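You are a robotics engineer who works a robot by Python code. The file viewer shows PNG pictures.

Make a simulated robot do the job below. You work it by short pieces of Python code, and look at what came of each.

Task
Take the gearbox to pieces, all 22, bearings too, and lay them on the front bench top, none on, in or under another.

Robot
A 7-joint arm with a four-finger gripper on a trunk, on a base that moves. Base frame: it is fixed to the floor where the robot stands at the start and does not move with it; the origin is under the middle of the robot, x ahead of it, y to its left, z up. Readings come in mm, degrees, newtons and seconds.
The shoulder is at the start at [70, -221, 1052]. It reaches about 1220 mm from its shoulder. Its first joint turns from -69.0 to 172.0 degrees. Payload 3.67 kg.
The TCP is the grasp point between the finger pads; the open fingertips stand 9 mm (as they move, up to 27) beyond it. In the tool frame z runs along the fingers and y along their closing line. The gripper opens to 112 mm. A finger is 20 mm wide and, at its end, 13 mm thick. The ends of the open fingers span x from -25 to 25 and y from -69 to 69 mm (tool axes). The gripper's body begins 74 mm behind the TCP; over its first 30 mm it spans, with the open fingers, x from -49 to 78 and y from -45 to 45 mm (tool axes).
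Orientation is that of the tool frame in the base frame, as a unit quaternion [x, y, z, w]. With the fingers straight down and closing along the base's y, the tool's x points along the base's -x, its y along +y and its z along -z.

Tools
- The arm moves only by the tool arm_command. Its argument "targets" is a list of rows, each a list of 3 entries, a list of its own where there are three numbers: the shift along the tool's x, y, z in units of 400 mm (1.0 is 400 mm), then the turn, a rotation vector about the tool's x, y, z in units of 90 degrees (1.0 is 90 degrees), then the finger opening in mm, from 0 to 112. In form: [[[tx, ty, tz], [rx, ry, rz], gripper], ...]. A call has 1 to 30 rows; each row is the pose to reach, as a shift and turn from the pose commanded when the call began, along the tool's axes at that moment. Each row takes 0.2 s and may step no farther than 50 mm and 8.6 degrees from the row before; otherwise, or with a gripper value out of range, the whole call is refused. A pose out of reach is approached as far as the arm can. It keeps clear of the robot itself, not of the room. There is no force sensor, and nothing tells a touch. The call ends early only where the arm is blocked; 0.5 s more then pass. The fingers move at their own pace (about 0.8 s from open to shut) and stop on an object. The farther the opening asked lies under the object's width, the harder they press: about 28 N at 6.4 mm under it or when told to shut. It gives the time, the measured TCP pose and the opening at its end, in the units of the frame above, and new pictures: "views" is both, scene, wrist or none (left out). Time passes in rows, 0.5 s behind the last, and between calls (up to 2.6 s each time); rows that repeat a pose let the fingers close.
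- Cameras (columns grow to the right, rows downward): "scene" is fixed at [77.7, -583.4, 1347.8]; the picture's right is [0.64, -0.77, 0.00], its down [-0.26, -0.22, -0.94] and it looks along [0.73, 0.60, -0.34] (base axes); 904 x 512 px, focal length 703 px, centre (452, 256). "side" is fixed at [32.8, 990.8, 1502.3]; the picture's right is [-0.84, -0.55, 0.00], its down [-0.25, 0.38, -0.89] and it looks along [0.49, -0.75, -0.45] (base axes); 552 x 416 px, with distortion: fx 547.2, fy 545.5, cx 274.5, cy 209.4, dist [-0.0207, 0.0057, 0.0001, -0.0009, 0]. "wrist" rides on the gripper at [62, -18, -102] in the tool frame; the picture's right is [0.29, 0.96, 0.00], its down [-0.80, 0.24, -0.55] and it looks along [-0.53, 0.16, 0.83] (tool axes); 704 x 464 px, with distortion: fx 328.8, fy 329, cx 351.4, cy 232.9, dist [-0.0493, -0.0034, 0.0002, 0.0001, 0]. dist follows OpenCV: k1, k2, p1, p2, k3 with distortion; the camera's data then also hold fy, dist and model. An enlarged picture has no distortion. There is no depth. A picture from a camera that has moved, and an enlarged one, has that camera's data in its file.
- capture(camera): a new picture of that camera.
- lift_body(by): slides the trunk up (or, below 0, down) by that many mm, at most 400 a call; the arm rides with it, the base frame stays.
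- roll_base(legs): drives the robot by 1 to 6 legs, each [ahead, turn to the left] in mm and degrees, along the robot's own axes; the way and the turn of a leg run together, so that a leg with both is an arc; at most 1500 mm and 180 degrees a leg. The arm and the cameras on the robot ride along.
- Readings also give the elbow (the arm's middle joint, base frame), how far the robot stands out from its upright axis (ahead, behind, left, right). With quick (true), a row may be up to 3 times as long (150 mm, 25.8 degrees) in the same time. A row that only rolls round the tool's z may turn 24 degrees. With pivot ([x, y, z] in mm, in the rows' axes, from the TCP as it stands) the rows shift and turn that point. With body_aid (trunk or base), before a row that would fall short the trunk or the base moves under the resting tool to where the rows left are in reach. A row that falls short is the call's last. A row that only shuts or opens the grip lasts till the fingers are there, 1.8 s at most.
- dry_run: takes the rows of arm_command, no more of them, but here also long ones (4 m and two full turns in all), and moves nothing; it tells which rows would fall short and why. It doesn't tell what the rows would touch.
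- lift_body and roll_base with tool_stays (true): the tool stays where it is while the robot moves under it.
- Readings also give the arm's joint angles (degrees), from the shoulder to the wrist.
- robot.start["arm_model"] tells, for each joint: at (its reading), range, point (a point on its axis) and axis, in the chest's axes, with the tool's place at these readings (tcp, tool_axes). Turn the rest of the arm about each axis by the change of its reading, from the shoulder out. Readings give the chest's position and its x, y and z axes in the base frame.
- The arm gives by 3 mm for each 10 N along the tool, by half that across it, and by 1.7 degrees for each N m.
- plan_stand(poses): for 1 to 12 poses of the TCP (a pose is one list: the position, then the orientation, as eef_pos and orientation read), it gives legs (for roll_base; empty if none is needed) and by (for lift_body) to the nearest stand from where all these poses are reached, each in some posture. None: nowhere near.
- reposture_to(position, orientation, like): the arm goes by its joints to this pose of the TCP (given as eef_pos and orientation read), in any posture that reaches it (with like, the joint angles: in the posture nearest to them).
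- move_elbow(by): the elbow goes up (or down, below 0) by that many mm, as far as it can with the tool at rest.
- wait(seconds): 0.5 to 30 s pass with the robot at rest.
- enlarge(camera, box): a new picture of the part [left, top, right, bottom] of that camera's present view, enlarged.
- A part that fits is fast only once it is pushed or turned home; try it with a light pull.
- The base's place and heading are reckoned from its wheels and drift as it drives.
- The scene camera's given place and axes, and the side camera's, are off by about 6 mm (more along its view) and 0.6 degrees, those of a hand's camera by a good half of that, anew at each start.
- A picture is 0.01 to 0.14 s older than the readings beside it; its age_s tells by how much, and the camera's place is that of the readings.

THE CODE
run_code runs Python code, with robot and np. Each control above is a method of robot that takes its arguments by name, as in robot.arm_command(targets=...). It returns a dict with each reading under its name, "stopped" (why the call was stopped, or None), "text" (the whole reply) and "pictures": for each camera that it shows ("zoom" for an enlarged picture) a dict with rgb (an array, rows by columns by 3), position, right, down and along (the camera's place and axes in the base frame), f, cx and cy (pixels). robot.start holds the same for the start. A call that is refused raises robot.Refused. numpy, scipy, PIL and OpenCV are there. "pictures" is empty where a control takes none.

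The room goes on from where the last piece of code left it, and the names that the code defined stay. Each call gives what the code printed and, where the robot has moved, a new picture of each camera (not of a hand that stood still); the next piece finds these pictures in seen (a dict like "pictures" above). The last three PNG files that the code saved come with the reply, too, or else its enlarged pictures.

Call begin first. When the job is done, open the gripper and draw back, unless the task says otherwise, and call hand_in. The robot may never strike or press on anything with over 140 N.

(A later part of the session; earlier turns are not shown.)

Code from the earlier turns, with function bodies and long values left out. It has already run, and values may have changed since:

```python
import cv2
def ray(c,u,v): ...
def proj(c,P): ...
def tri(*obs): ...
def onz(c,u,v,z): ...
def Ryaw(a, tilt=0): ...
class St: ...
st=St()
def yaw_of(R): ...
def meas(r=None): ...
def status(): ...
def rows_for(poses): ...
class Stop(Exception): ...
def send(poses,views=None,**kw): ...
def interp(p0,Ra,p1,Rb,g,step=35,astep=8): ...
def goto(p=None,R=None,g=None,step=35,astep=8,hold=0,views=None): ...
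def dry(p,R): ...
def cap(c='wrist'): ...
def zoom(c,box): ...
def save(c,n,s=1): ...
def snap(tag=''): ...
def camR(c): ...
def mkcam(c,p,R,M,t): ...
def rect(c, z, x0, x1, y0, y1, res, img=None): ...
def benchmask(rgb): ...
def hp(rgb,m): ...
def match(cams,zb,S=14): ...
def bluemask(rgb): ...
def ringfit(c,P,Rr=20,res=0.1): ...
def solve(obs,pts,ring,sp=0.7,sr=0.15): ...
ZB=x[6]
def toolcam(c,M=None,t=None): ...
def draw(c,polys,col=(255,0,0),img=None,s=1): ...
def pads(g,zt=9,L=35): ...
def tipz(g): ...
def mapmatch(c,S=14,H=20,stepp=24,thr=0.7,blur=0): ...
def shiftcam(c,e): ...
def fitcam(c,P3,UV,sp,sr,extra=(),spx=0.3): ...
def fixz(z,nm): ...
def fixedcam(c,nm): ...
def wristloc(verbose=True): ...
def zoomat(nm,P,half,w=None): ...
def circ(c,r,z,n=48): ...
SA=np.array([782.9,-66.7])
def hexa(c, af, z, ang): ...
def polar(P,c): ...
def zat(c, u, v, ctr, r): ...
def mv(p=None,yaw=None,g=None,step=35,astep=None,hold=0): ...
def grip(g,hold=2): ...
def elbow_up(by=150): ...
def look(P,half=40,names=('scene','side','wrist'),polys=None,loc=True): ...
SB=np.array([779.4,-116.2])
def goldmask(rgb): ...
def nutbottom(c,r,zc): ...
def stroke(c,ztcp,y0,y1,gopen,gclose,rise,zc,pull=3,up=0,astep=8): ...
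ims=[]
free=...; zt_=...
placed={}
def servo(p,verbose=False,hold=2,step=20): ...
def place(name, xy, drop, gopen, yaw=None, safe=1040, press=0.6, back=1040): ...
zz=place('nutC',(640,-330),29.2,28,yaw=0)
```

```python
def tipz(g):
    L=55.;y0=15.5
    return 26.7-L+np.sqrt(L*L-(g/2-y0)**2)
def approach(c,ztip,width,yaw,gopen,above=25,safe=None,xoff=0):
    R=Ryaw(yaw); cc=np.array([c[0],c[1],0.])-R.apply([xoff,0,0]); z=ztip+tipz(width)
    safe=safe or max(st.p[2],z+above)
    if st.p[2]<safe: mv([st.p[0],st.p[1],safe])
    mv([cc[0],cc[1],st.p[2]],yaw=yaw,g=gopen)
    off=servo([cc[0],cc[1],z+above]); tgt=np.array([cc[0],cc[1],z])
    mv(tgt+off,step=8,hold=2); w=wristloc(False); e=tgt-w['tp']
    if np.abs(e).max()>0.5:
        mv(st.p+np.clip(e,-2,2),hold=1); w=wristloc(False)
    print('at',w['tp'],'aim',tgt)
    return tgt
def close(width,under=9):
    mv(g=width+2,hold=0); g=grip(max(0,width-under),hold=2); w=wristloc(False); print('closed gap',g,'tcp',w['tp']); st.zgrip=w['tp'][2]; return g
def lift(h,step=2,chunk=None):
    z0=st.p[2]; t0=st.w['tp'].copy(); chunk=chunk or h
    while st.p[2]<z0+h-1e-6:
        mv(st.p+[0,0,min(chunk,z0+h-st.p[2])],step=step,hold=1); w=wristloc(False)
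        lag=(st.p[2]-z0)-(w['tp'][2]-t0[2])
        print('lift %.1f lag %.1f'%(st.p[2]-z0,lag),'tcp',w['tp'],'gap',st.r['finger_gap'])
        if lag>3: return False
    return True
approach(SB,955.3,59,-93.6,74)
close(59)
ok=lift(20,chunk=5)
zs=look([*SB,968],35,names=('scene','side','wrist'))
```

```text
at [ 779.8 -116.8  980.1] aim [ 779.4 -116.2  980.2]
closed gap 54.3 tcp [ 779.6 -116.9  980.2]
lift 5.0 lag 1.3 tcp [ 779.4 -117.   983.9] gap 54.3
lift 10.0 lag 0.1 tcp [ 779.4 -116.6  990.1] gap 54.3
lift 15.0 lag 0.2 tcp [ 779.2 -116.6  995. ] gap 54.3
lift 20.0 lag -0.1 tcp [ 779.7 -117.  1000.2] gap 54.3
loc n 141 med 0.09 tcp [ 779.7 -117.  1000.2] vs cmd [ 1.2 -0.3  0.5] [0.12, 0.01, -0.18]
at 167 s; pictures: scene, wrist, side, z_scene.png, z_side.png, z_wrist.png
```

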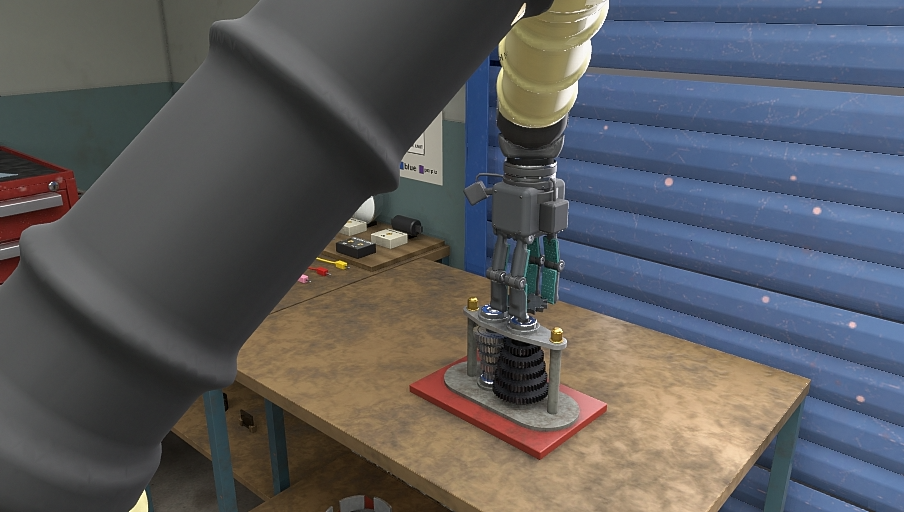

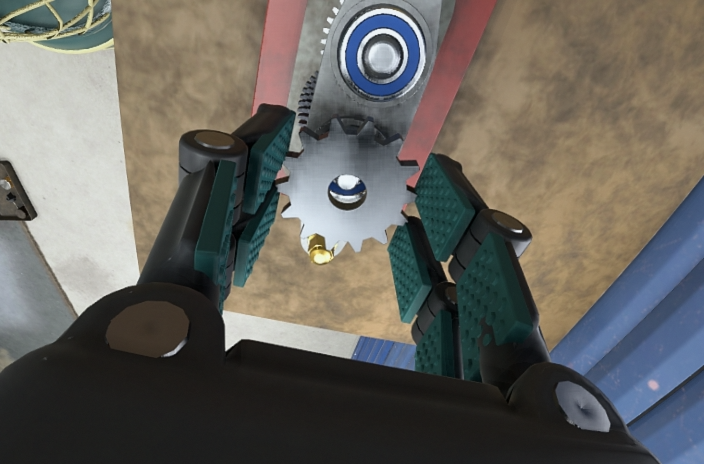

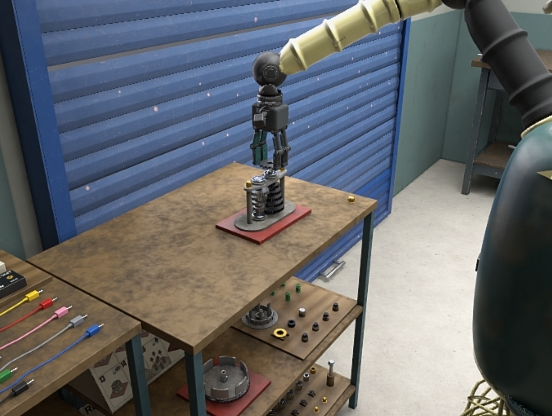

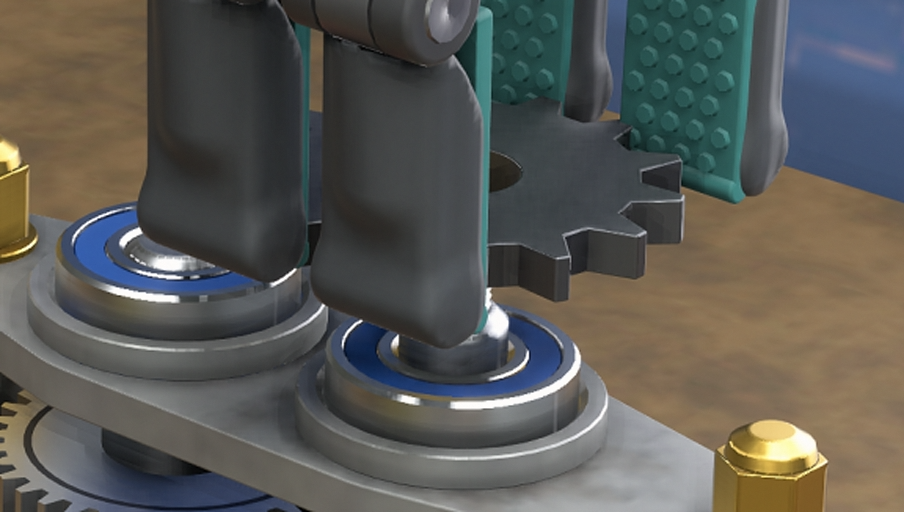

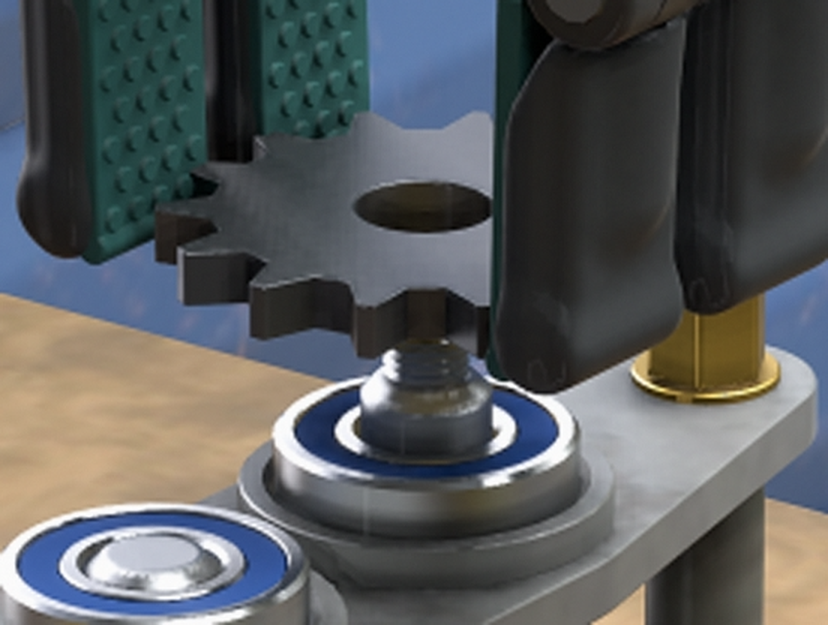

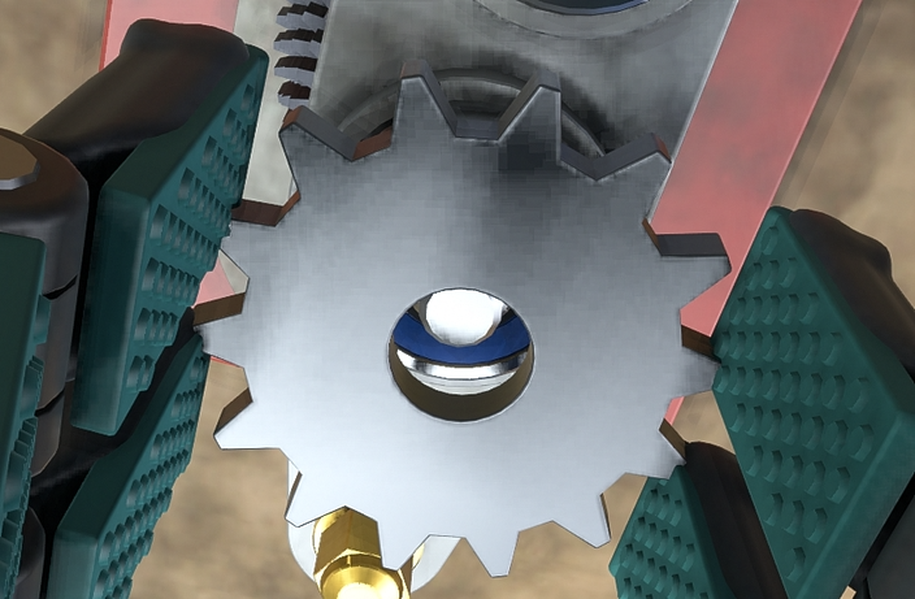

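```python
zz=place('sprocket',(650,10),26.0,70,yaw=-93.6,safe=1030); save(zz,'a.png')
approach(SB,948.8,35,-93.9,50,above=35)
close(36)
ok=lift(6,chunk=3)
zs=look([*SB,955],35,names=('scene','wrist'))
```

```text
sprocket gap 54.3 tcp at set-down [650.2  11.  846.3] aim z 846.1
at [ 779.5 -115.9  975.7] aim [ 779.4 -116.2  975.5]
closed gap 33.3 tcp [ 779.3 -115.9  975.4]
lift 3.0 lag 1.9 tcp [ 779.6 -116.3  976.5] gap 33.3
lift 6.0 lag 1.0 tcp [ 779.6 -116.3  980.4] gap 33.3
loc n 147 med 0.09 tcp [ 779.6 -116.3  980.4] vs cmd [0.6 0.7 0.5] [0.15, 0.08, 0.12]
at 187 s; pictures: scene, wrist, side, a.png, z_scene.png, z_wrist.png
```

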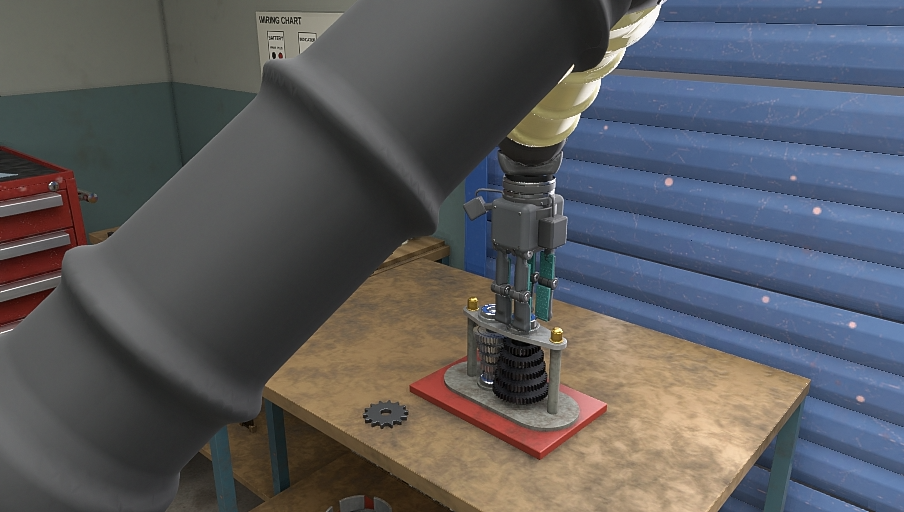

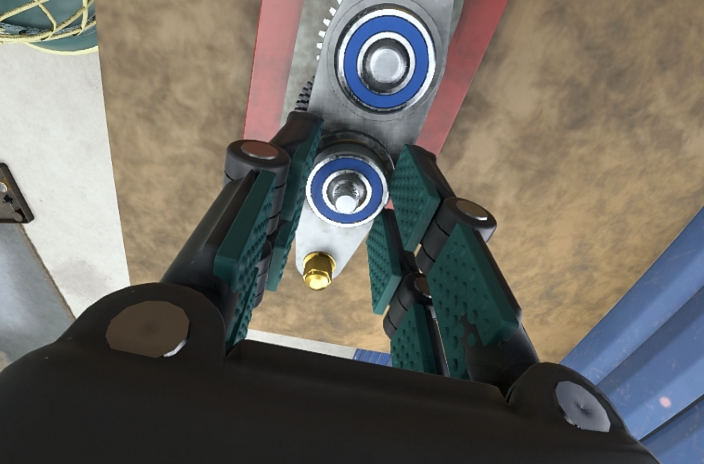

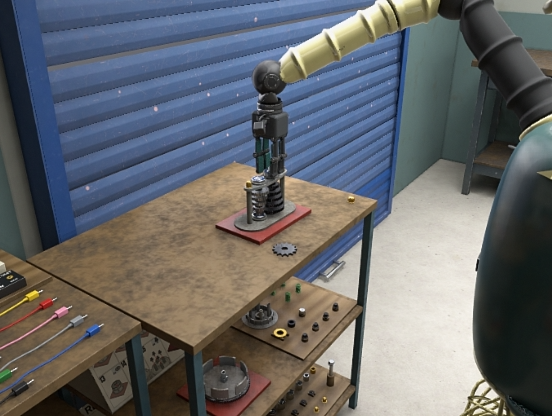

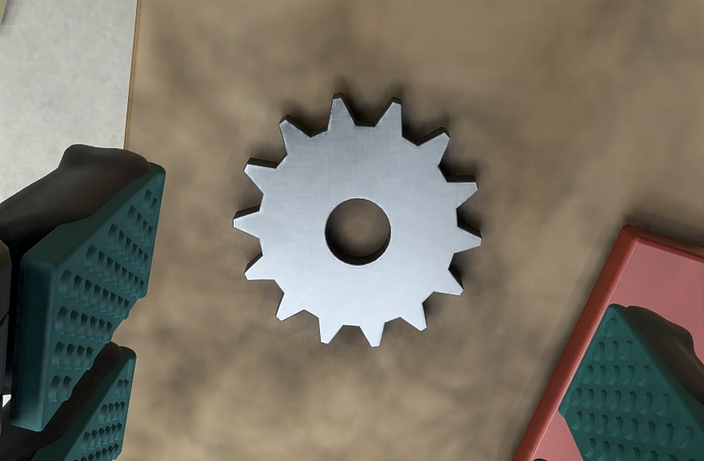

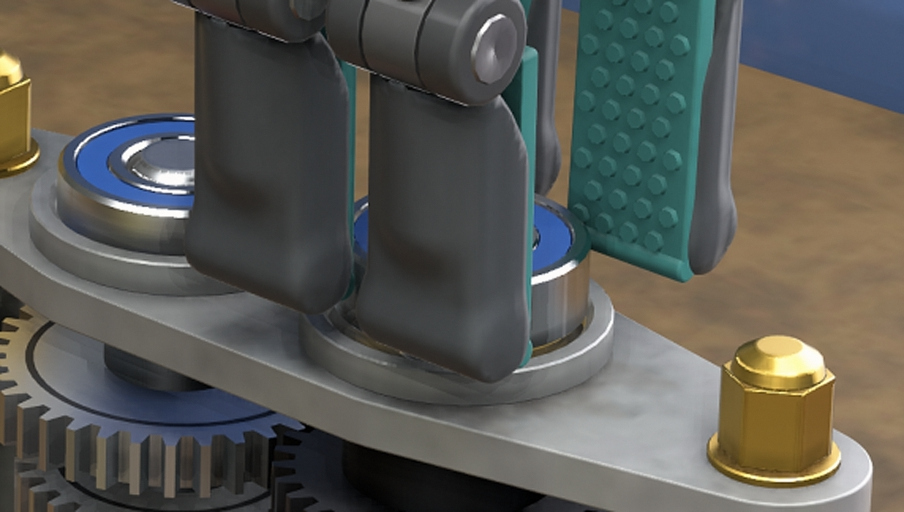

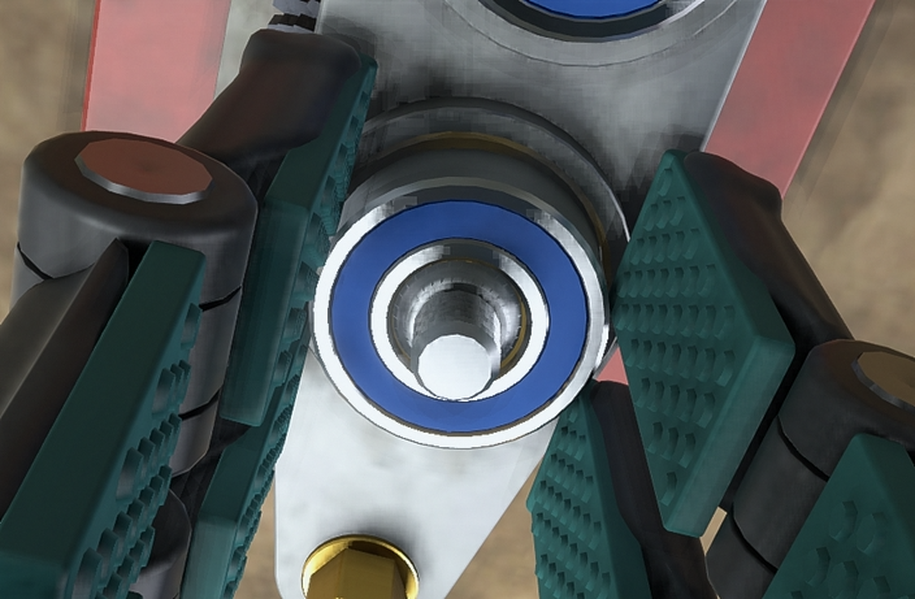

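```python
ok=lift(30,chunk=10)
zc=st.w['tp'][2]-975.4
c=st.w['tp'][:2]
zs=look([*SB,972],35,names=('scene','side'),polys=[circ(c,17.5,953.7+zc),circ(c,17.5,943.7+zc)],loc=False)
```

```text
lift 10.0 lag -0.6 tcp [ 780.  -116.9  991. ] gap 33.3
lift 20.0 lag -0.2 tcp [ 781.  -116.9 1000.6] gap 33.3
lift 30.0 lag -0.7 tcp [ 779.8 -116.7 1011.1] gap 33.3
at 192 s; pictures: scene, wrist, side, z_scene.png, z_side.png
```

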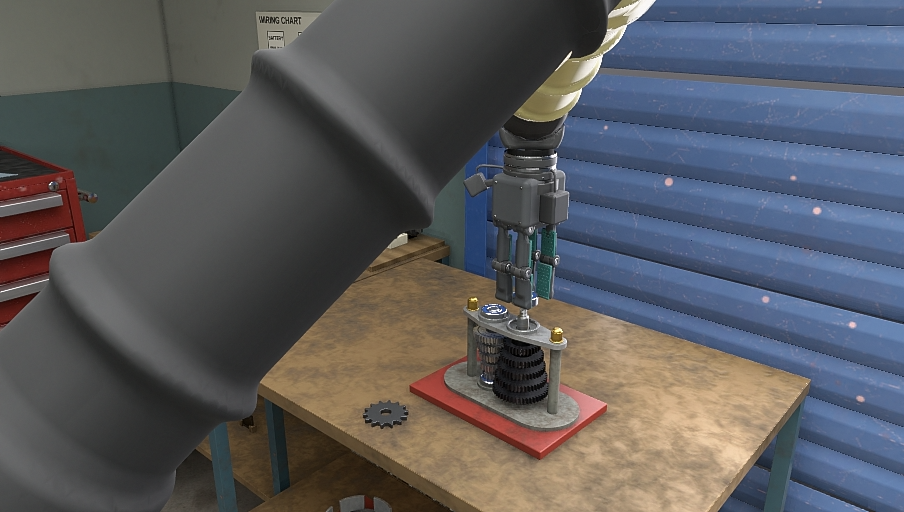

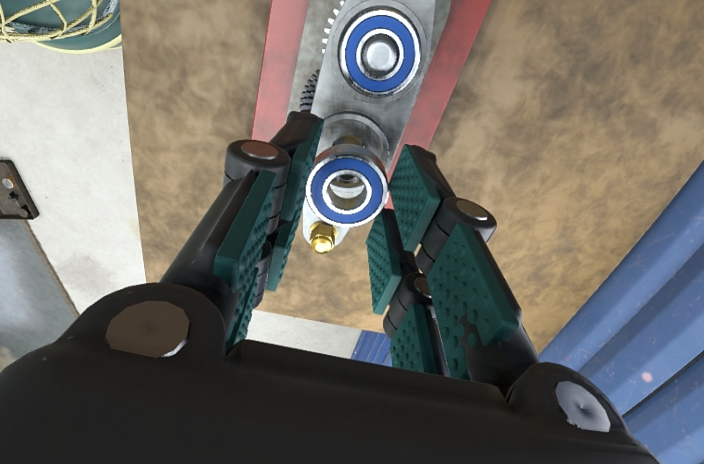

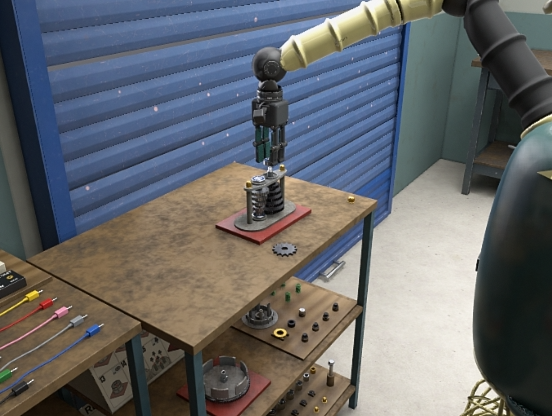

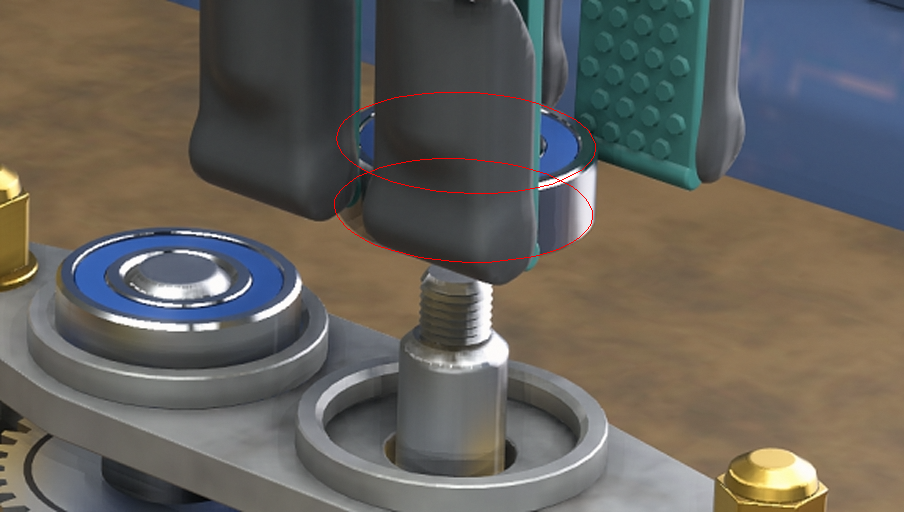

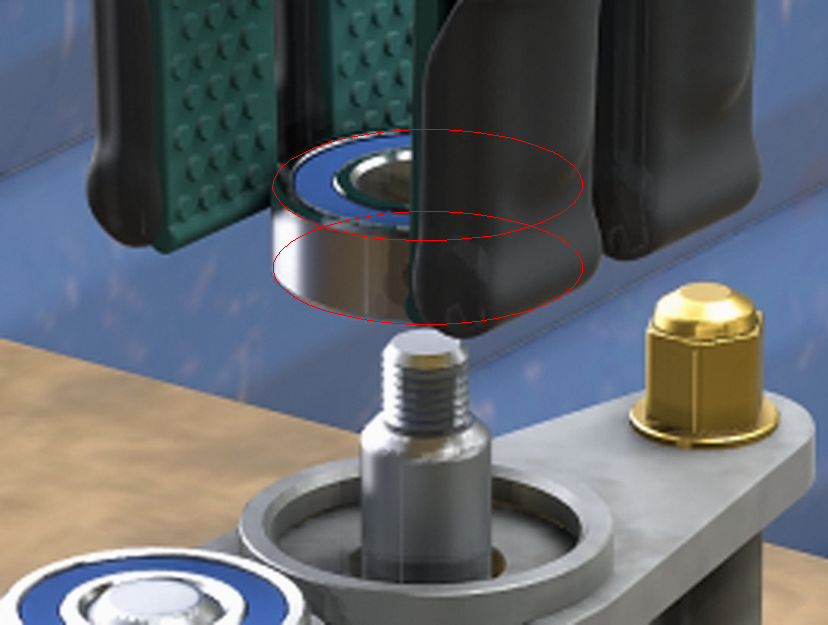

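```python
zz=place('bearing1',(930,-305),32.1,48,yaw=-93.9,safe=1030); save(zz,'a.png')
approach(SA,948.8,35,-93.9,50,above=35)
close(36)
ok=lift(6,chunk=3) and lift(24,chunk=12)
zs=look([*SA,965],35,names=('scene','wrist'))
```

```text
bearing1 gap 33.3 tcp at set-down [ 930.1 -303.9  852.3] aim z 852.2
at [783.4 -66.4 975.7] aim [782.9 -66.7 975.5]
closed gap 33.1 tcp [782.5 -66.2 975.4]
lift 3.0 lag -0.2 tcp [782.8 -66.6 978.6] gap 33.1
lift 6.0 lag 0.6 tcp [782.8 -66.6 980.8] gap 33.1
lift 12.0 lag -1.1 tcp [783.3 -66.9 994. ] gap 33.1
lift 24.0 lag -0.5 tcp [ 783.5  -66.3 1005.3] gap 33.1
loc n 154 med 0.09 tcp [ 783.5  -66.3 1005.3] vs cmd [1.3 1.  0.8] [0.14, -0.01, 0.08]
at 217 s; pictures: scene, wrist, side, a.png, z_scene.png, z_wrist.png
```

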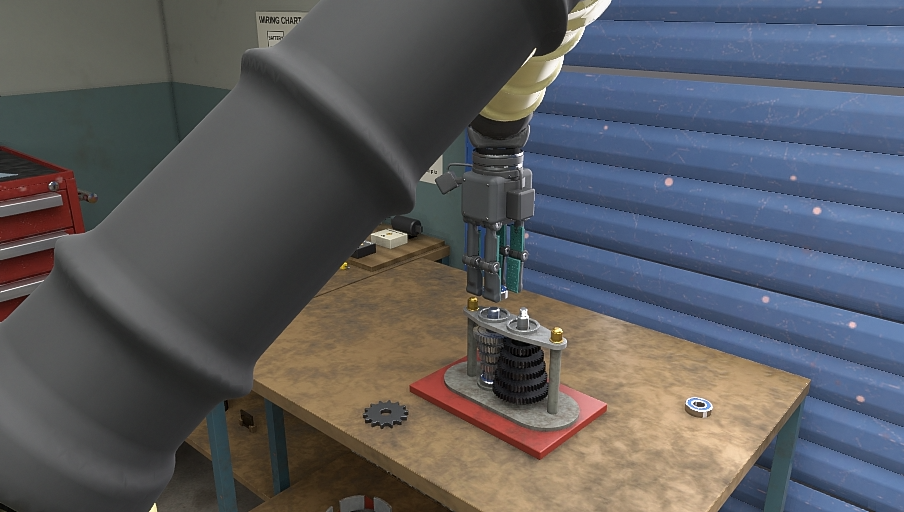

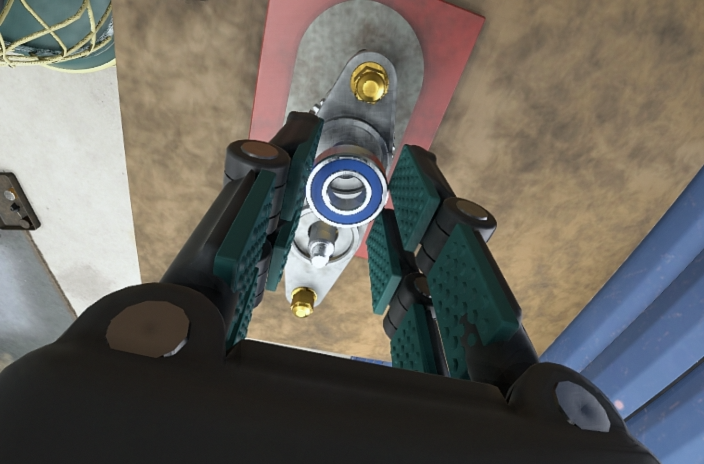

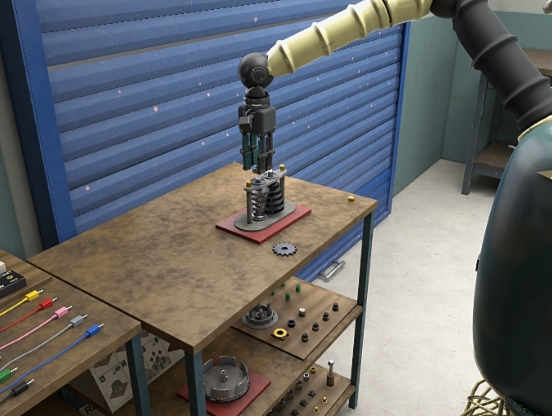

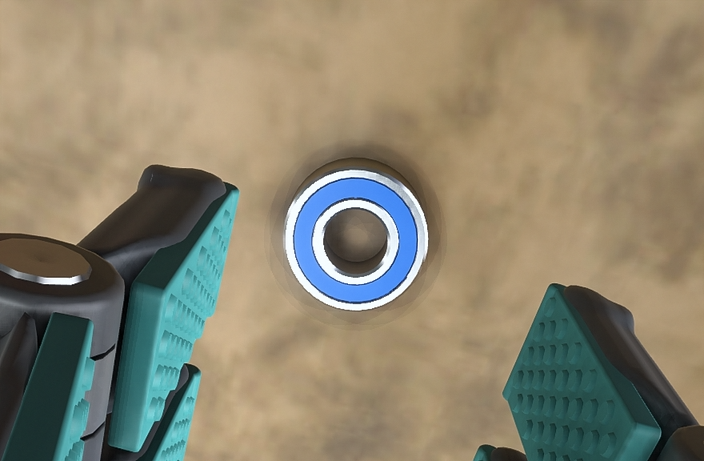

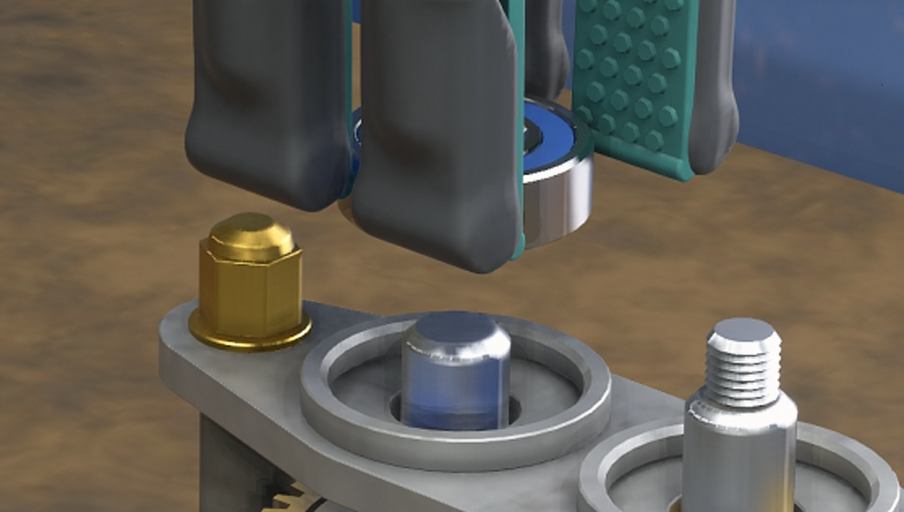

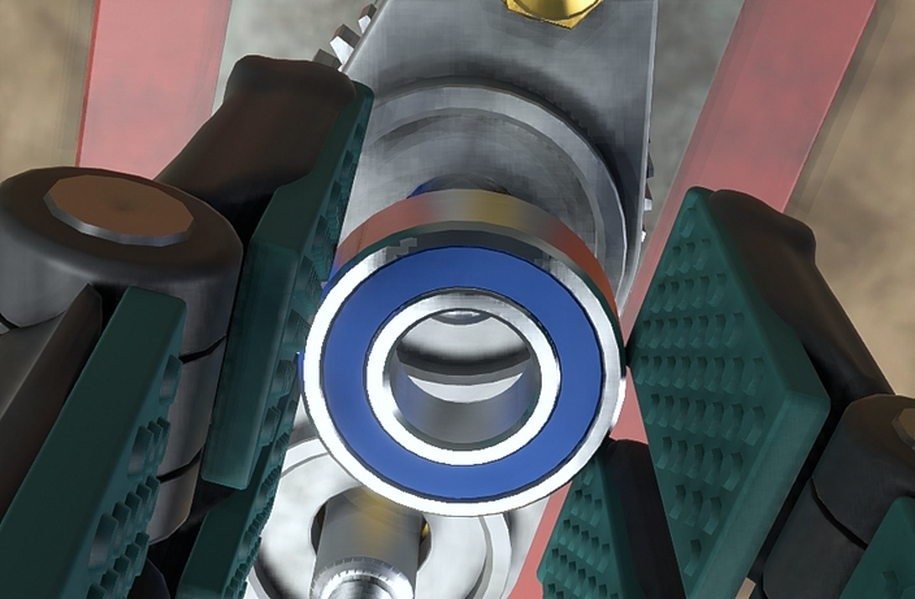

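```python
zz=place('bearing2',(860,-305),32.1,48,yaw=-93.9,safe=1030); save(zz,'a.png')
NR=np.array([775.8,-169.4]);NL=np.array([785.5,-28.5])
mv([*NR,1030],g=24); mv(yaw=-282)
tgt=approach(NR,948.8,9,-282,24,above=25)
st.off=st.p-tgt; print(st.off); print(elbow_up(200))
zs=look([*NR,952],25,names=('scene','wrist'),polys=[hexa(NR,13,956,18),circ(NR,9,944.3)])
```

```text
bearing2 gap 33.1 tcp at set-down [ 861.2 -305.   852.3] aim z 852.2
at [ 775.7 -168.9  974.2] aim [ 775.8 -169.4  974.4]
[-0.1  0.6 -0.8]
[391.7, -277.0, 1464.3]
loc n 123 med 0.1 tcp [ 776.  -169.   974.4] vs cmd [ 0.3 -0.1  0.8] [0.25, -0.17, -0.05]
at 237 s; pictures: scene, wrist, side, a.png, z_scene.png, z_wrist.png
```

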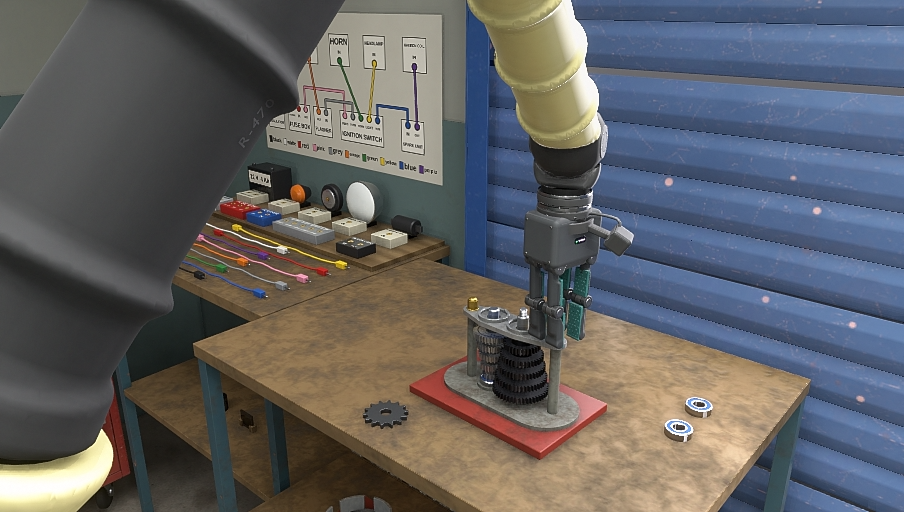

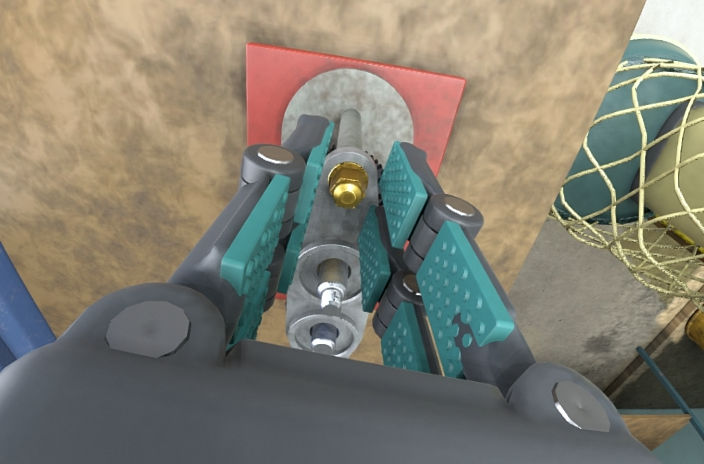

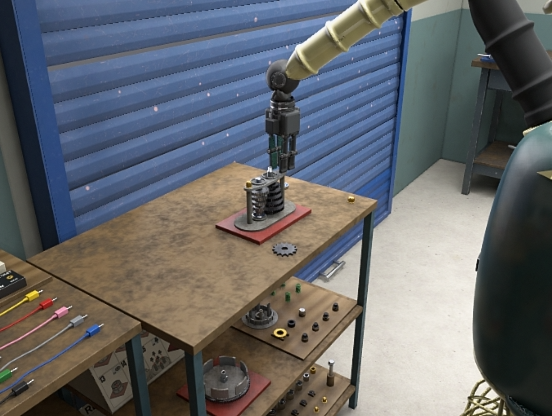

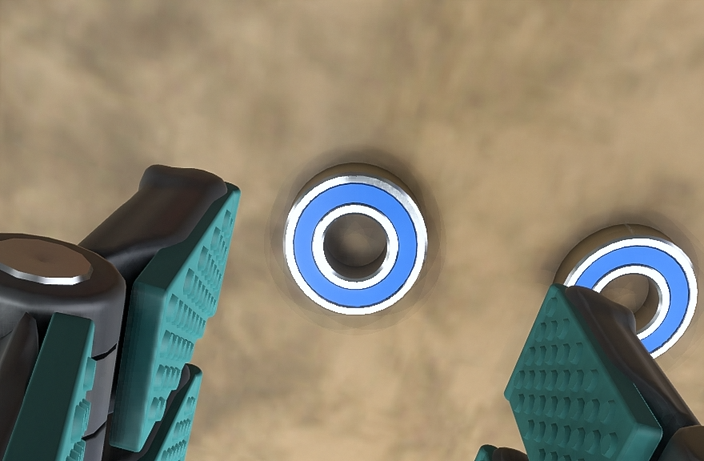

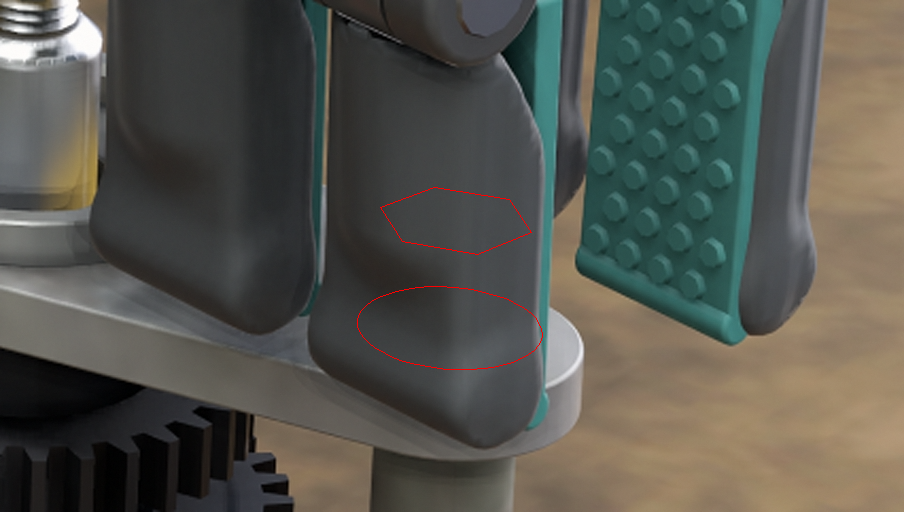

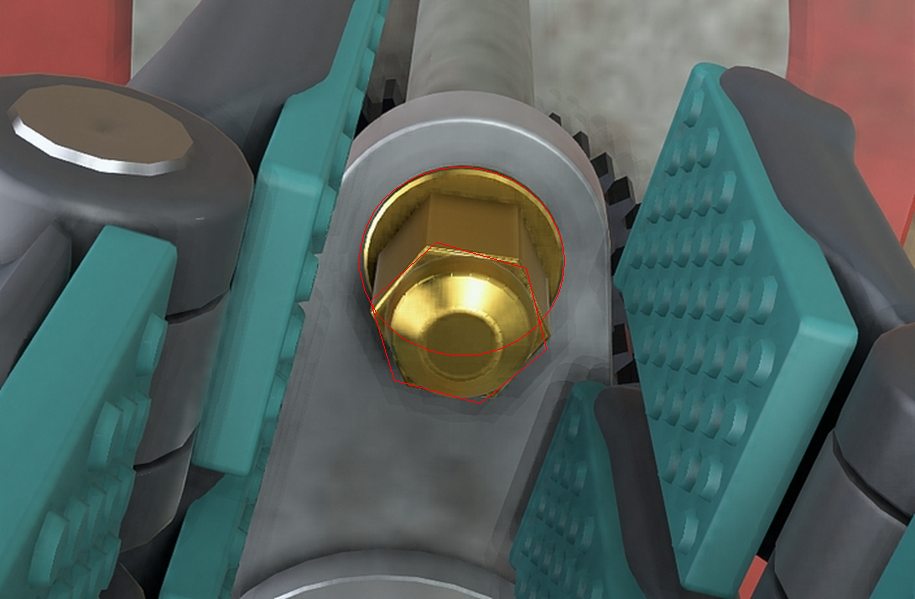

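```python
mv(yaw=-276,hold=1); st.off=np.array([-0.3,0.0,-0.6]); zt_=974.2
free,z=stroke(NR,zt_,-276,24,22,0,1.3,953,up=6); zt_+=1.0
zs=look([*NR,952],25,names=('wrist',)); save(z,'a.png')
```

```text
gap 9.2 9.2 9.2 tcp [ 775.7 -169.8  973.9] [ 775.8 -169.7  975.2] [ 775.8 -169.7  975.2]
loc n 235 med 0.07 tcp [ 775.8 -169.6  975.2] vs cmd [ 0.3 -0.2  0.3] [0.19, 0.31, 0.09]
at 249 s; pictures: scene, wrist, side, z_wrist.png, a.png
```

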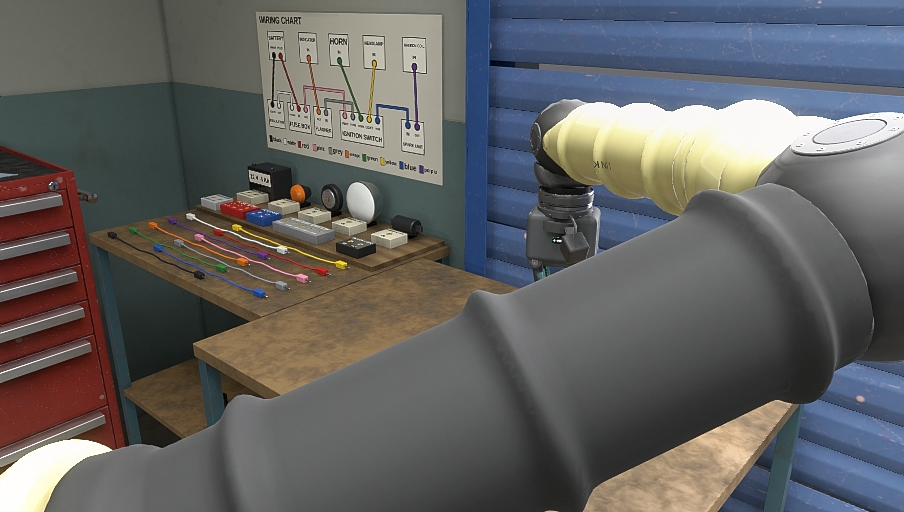

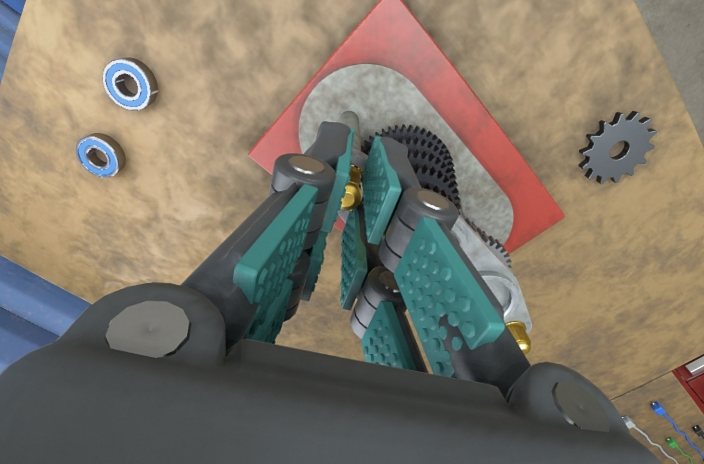

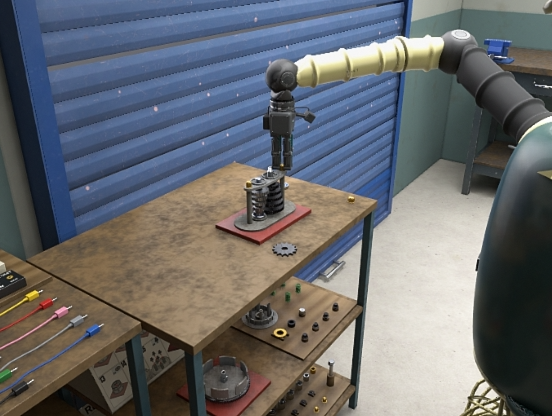

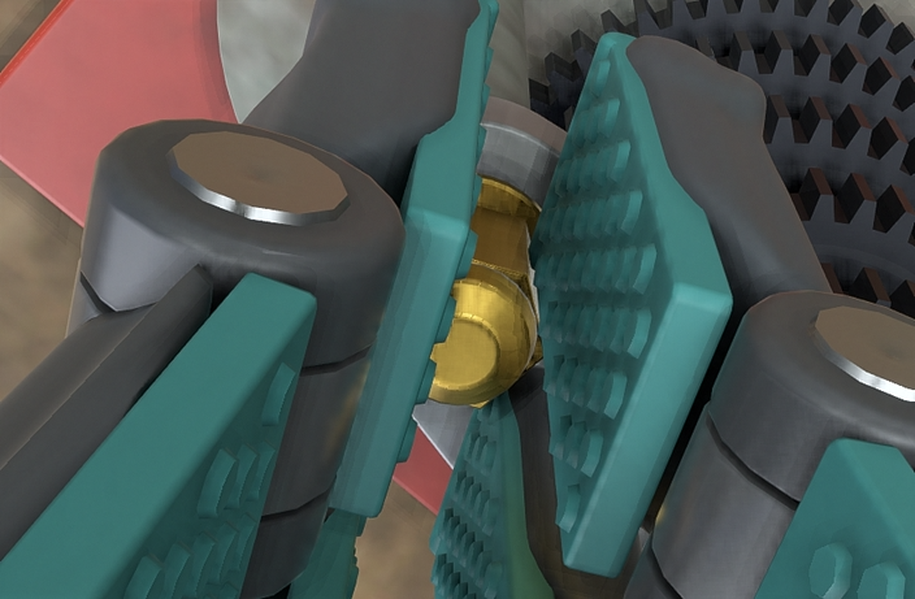

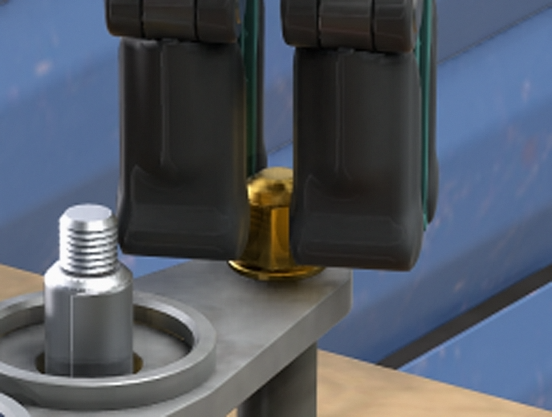

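```python
ims=[]
for k in range(6):
    free,z=stroke(NR,zt_,-276,24,22,0,1.3,957,up=6); ims.append(z['rgb']); zt_+=1.0
    if free: break
print(free,zt_); save(np.hstack(ims[-3:]),'a.png')
```

```text
gap 9.3 9.3 9.3 tcp [ 775.8 -169.8  974.6] [ 775.8 -169.6  975.8] [ 775.9 -169.7  975.9]
gap 9.1 9.1 9.1 tcp [ 775.8 -169.7  976.4] [ 775.7 -169.6  977.5] [ 775.9 -169.6  977.6]
gap 9.2 9.2 9.2 tcp [ 775.8 -169.6  977.6] [ 775.7 -169.4  978.9] [ 775.8 -169.4  978.9]
gap 9.3 9.3 9.3 tcp [ 775.8 -169.7  979.3] [ 775.5 -169.1  980.3] [ 776.6 -168.5  983.3]
True 979.2
at 316 s; pictures: scene, wrist, side, a.png
```

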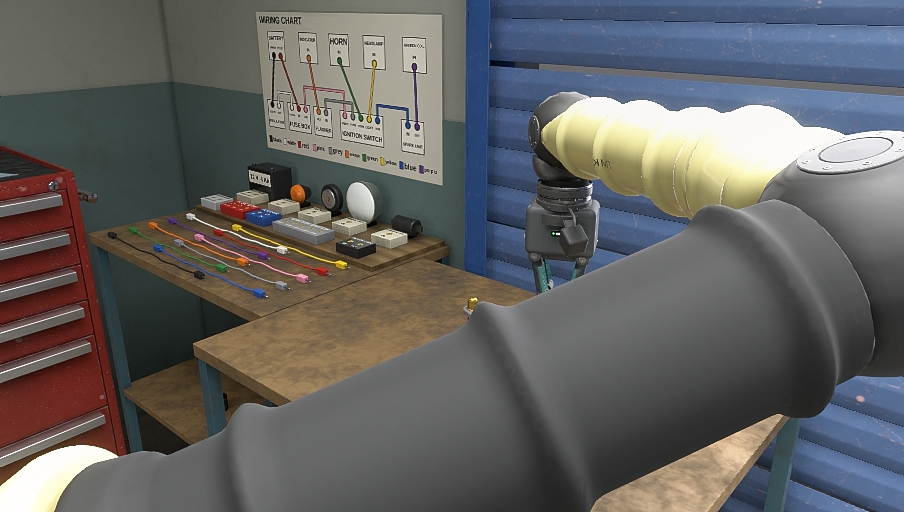

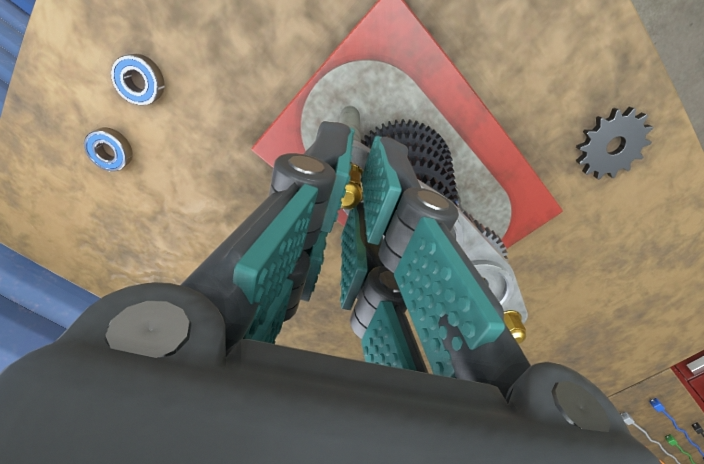

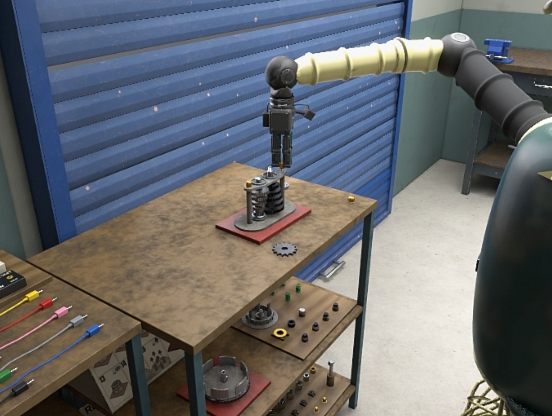

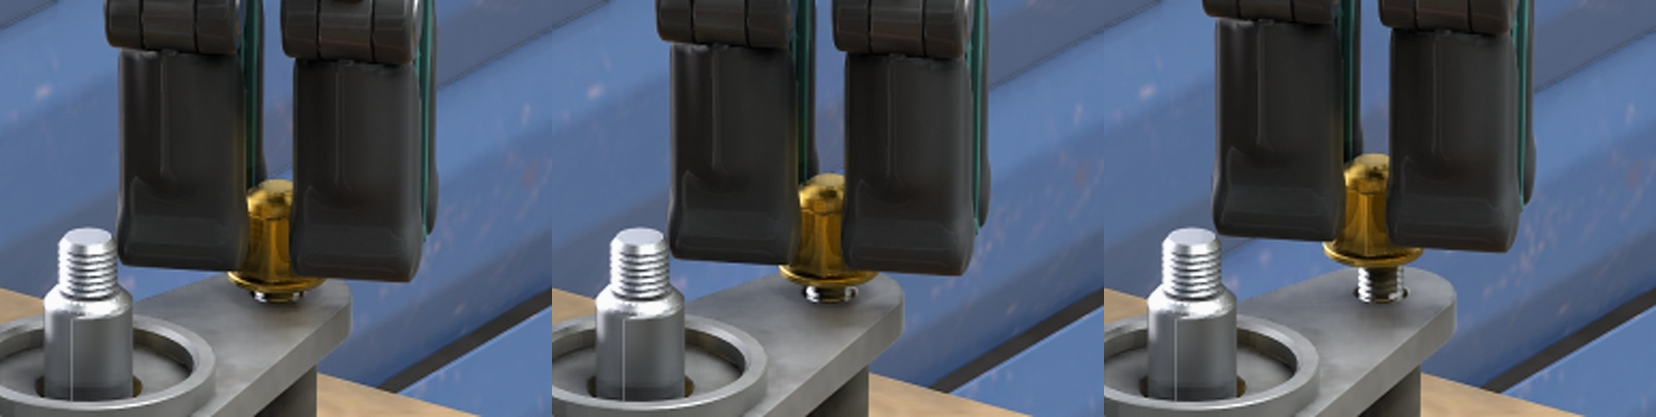

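```python
b,_=nutbottom(st.w['tp'][:2],9,957); print('drop by picture',st.w['tp'][2]-b)
mv(st.p+[0,0,12],step=3); mv(st.p+[0,0,35],hold=1); print(st.r['finger_gap'])
zz=place('nutR',(640,-275),31.7,24,yaw=0,safe=1030); save(zz,'a.png')
mv([*NL,1030],g=22); mv(yaw=-279)
tgt=approach(NL,949.4,9,-279,22,above=25)
st.off=st.p-tgt; print(st.off)
zs=look([*NL,952],25,names=('wrist',),polys=[hexa(NL,13,956,21),circ(NL,9,944.3)])
```

```text
drop by picture 31.569652710818445
9.3
nutR gap 9.3 tcp at set-down [ 641.  -274.9  852.4] aim z 851.8
at [785.8 -28.7 975.3] aim [785.5 -28.5 975. ]
[-0.8 -0.2 -1.3]
loc n 140 med 0.08 tcp [785.9 -28.7 975.3] vs cmd [ 1.2 -0.   1.6] [0.14, -0.16, 0.01]
at 337 s; pictures: scene, wrist, side, a.png, z_wrist.png
```

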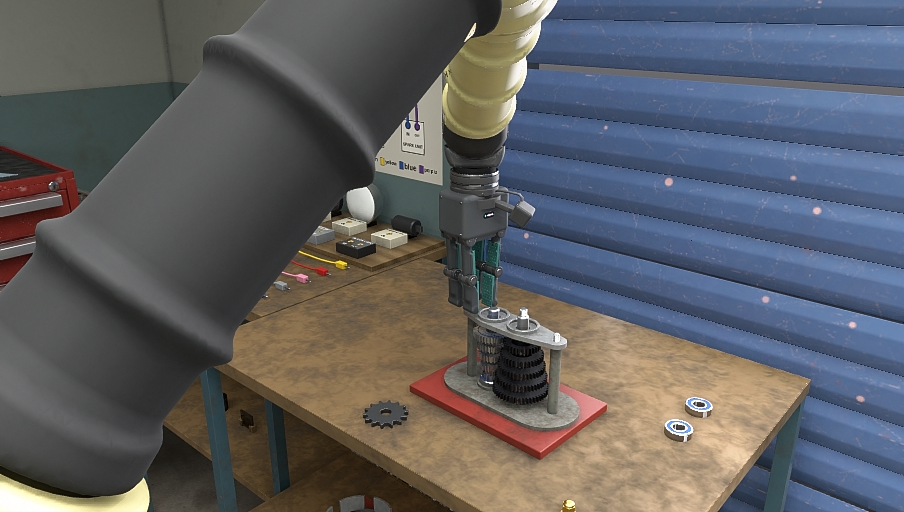

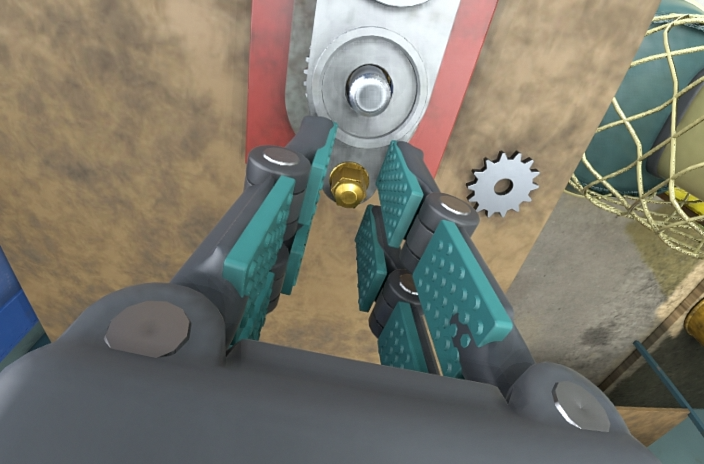

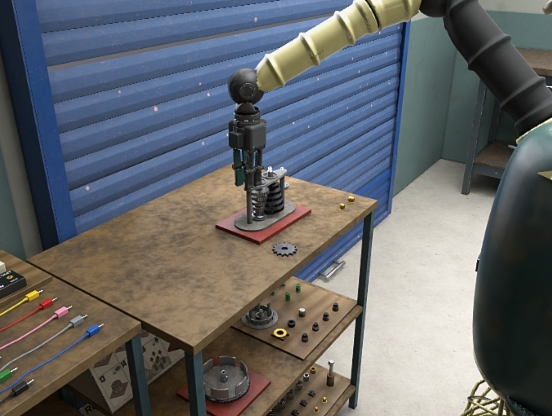

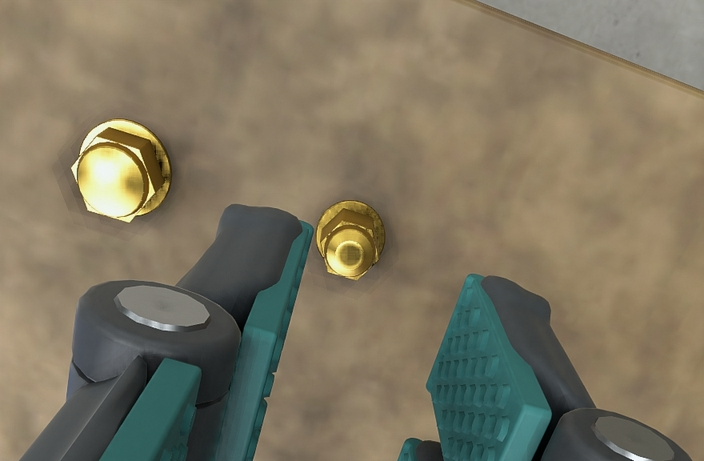

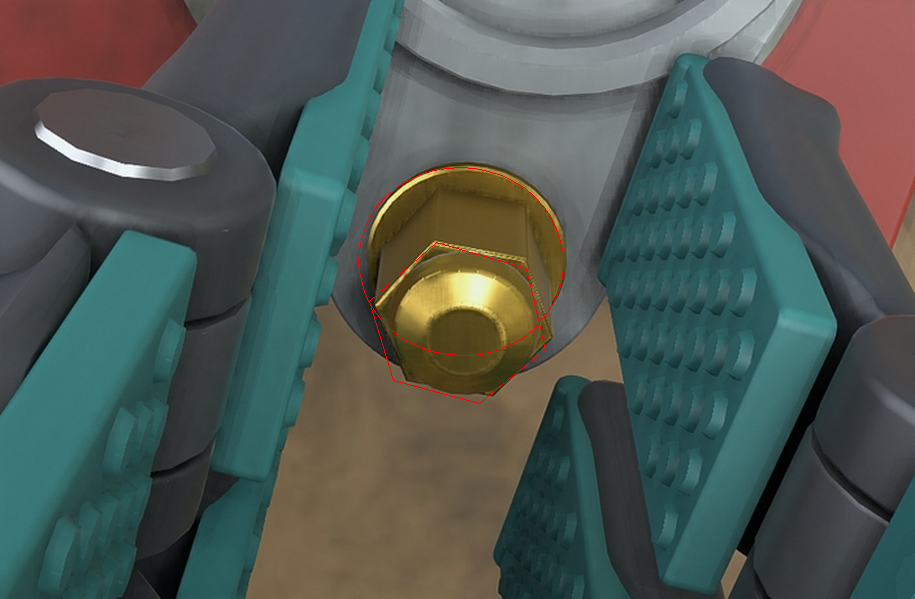

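```python
NL=np.array([785.3,-28.7])
mv(yaw=-276,g=19,hold=1); st.off=np.array([-0.4,-0.2,-0.7]); zt_=975.0; ims=[]
for k in range(2):
    free,z=stroke(NL,zt_,-276,24,19,0,1.3,957,up=12); ims.append(z['rgb']); zt_+=1.05
    if free: break
print(free,zt_); save(np.hstack(ims[-3:]),'a.png')
```

```text
gap 9.4 9.4 9.4 tcp [785.3 -29.1 975.5] [785.  -28.9 976.7] [785.1 -28.8 976.8]
gap 9.1 9.1 9.1 tcp [785.2 -29.1 976.3] [785.1 -28.8 977.6] [785.1 -28.9 977.6]
False 977.0999999999999
at 367 s; pictures: scene, wrist, side, a.png
```

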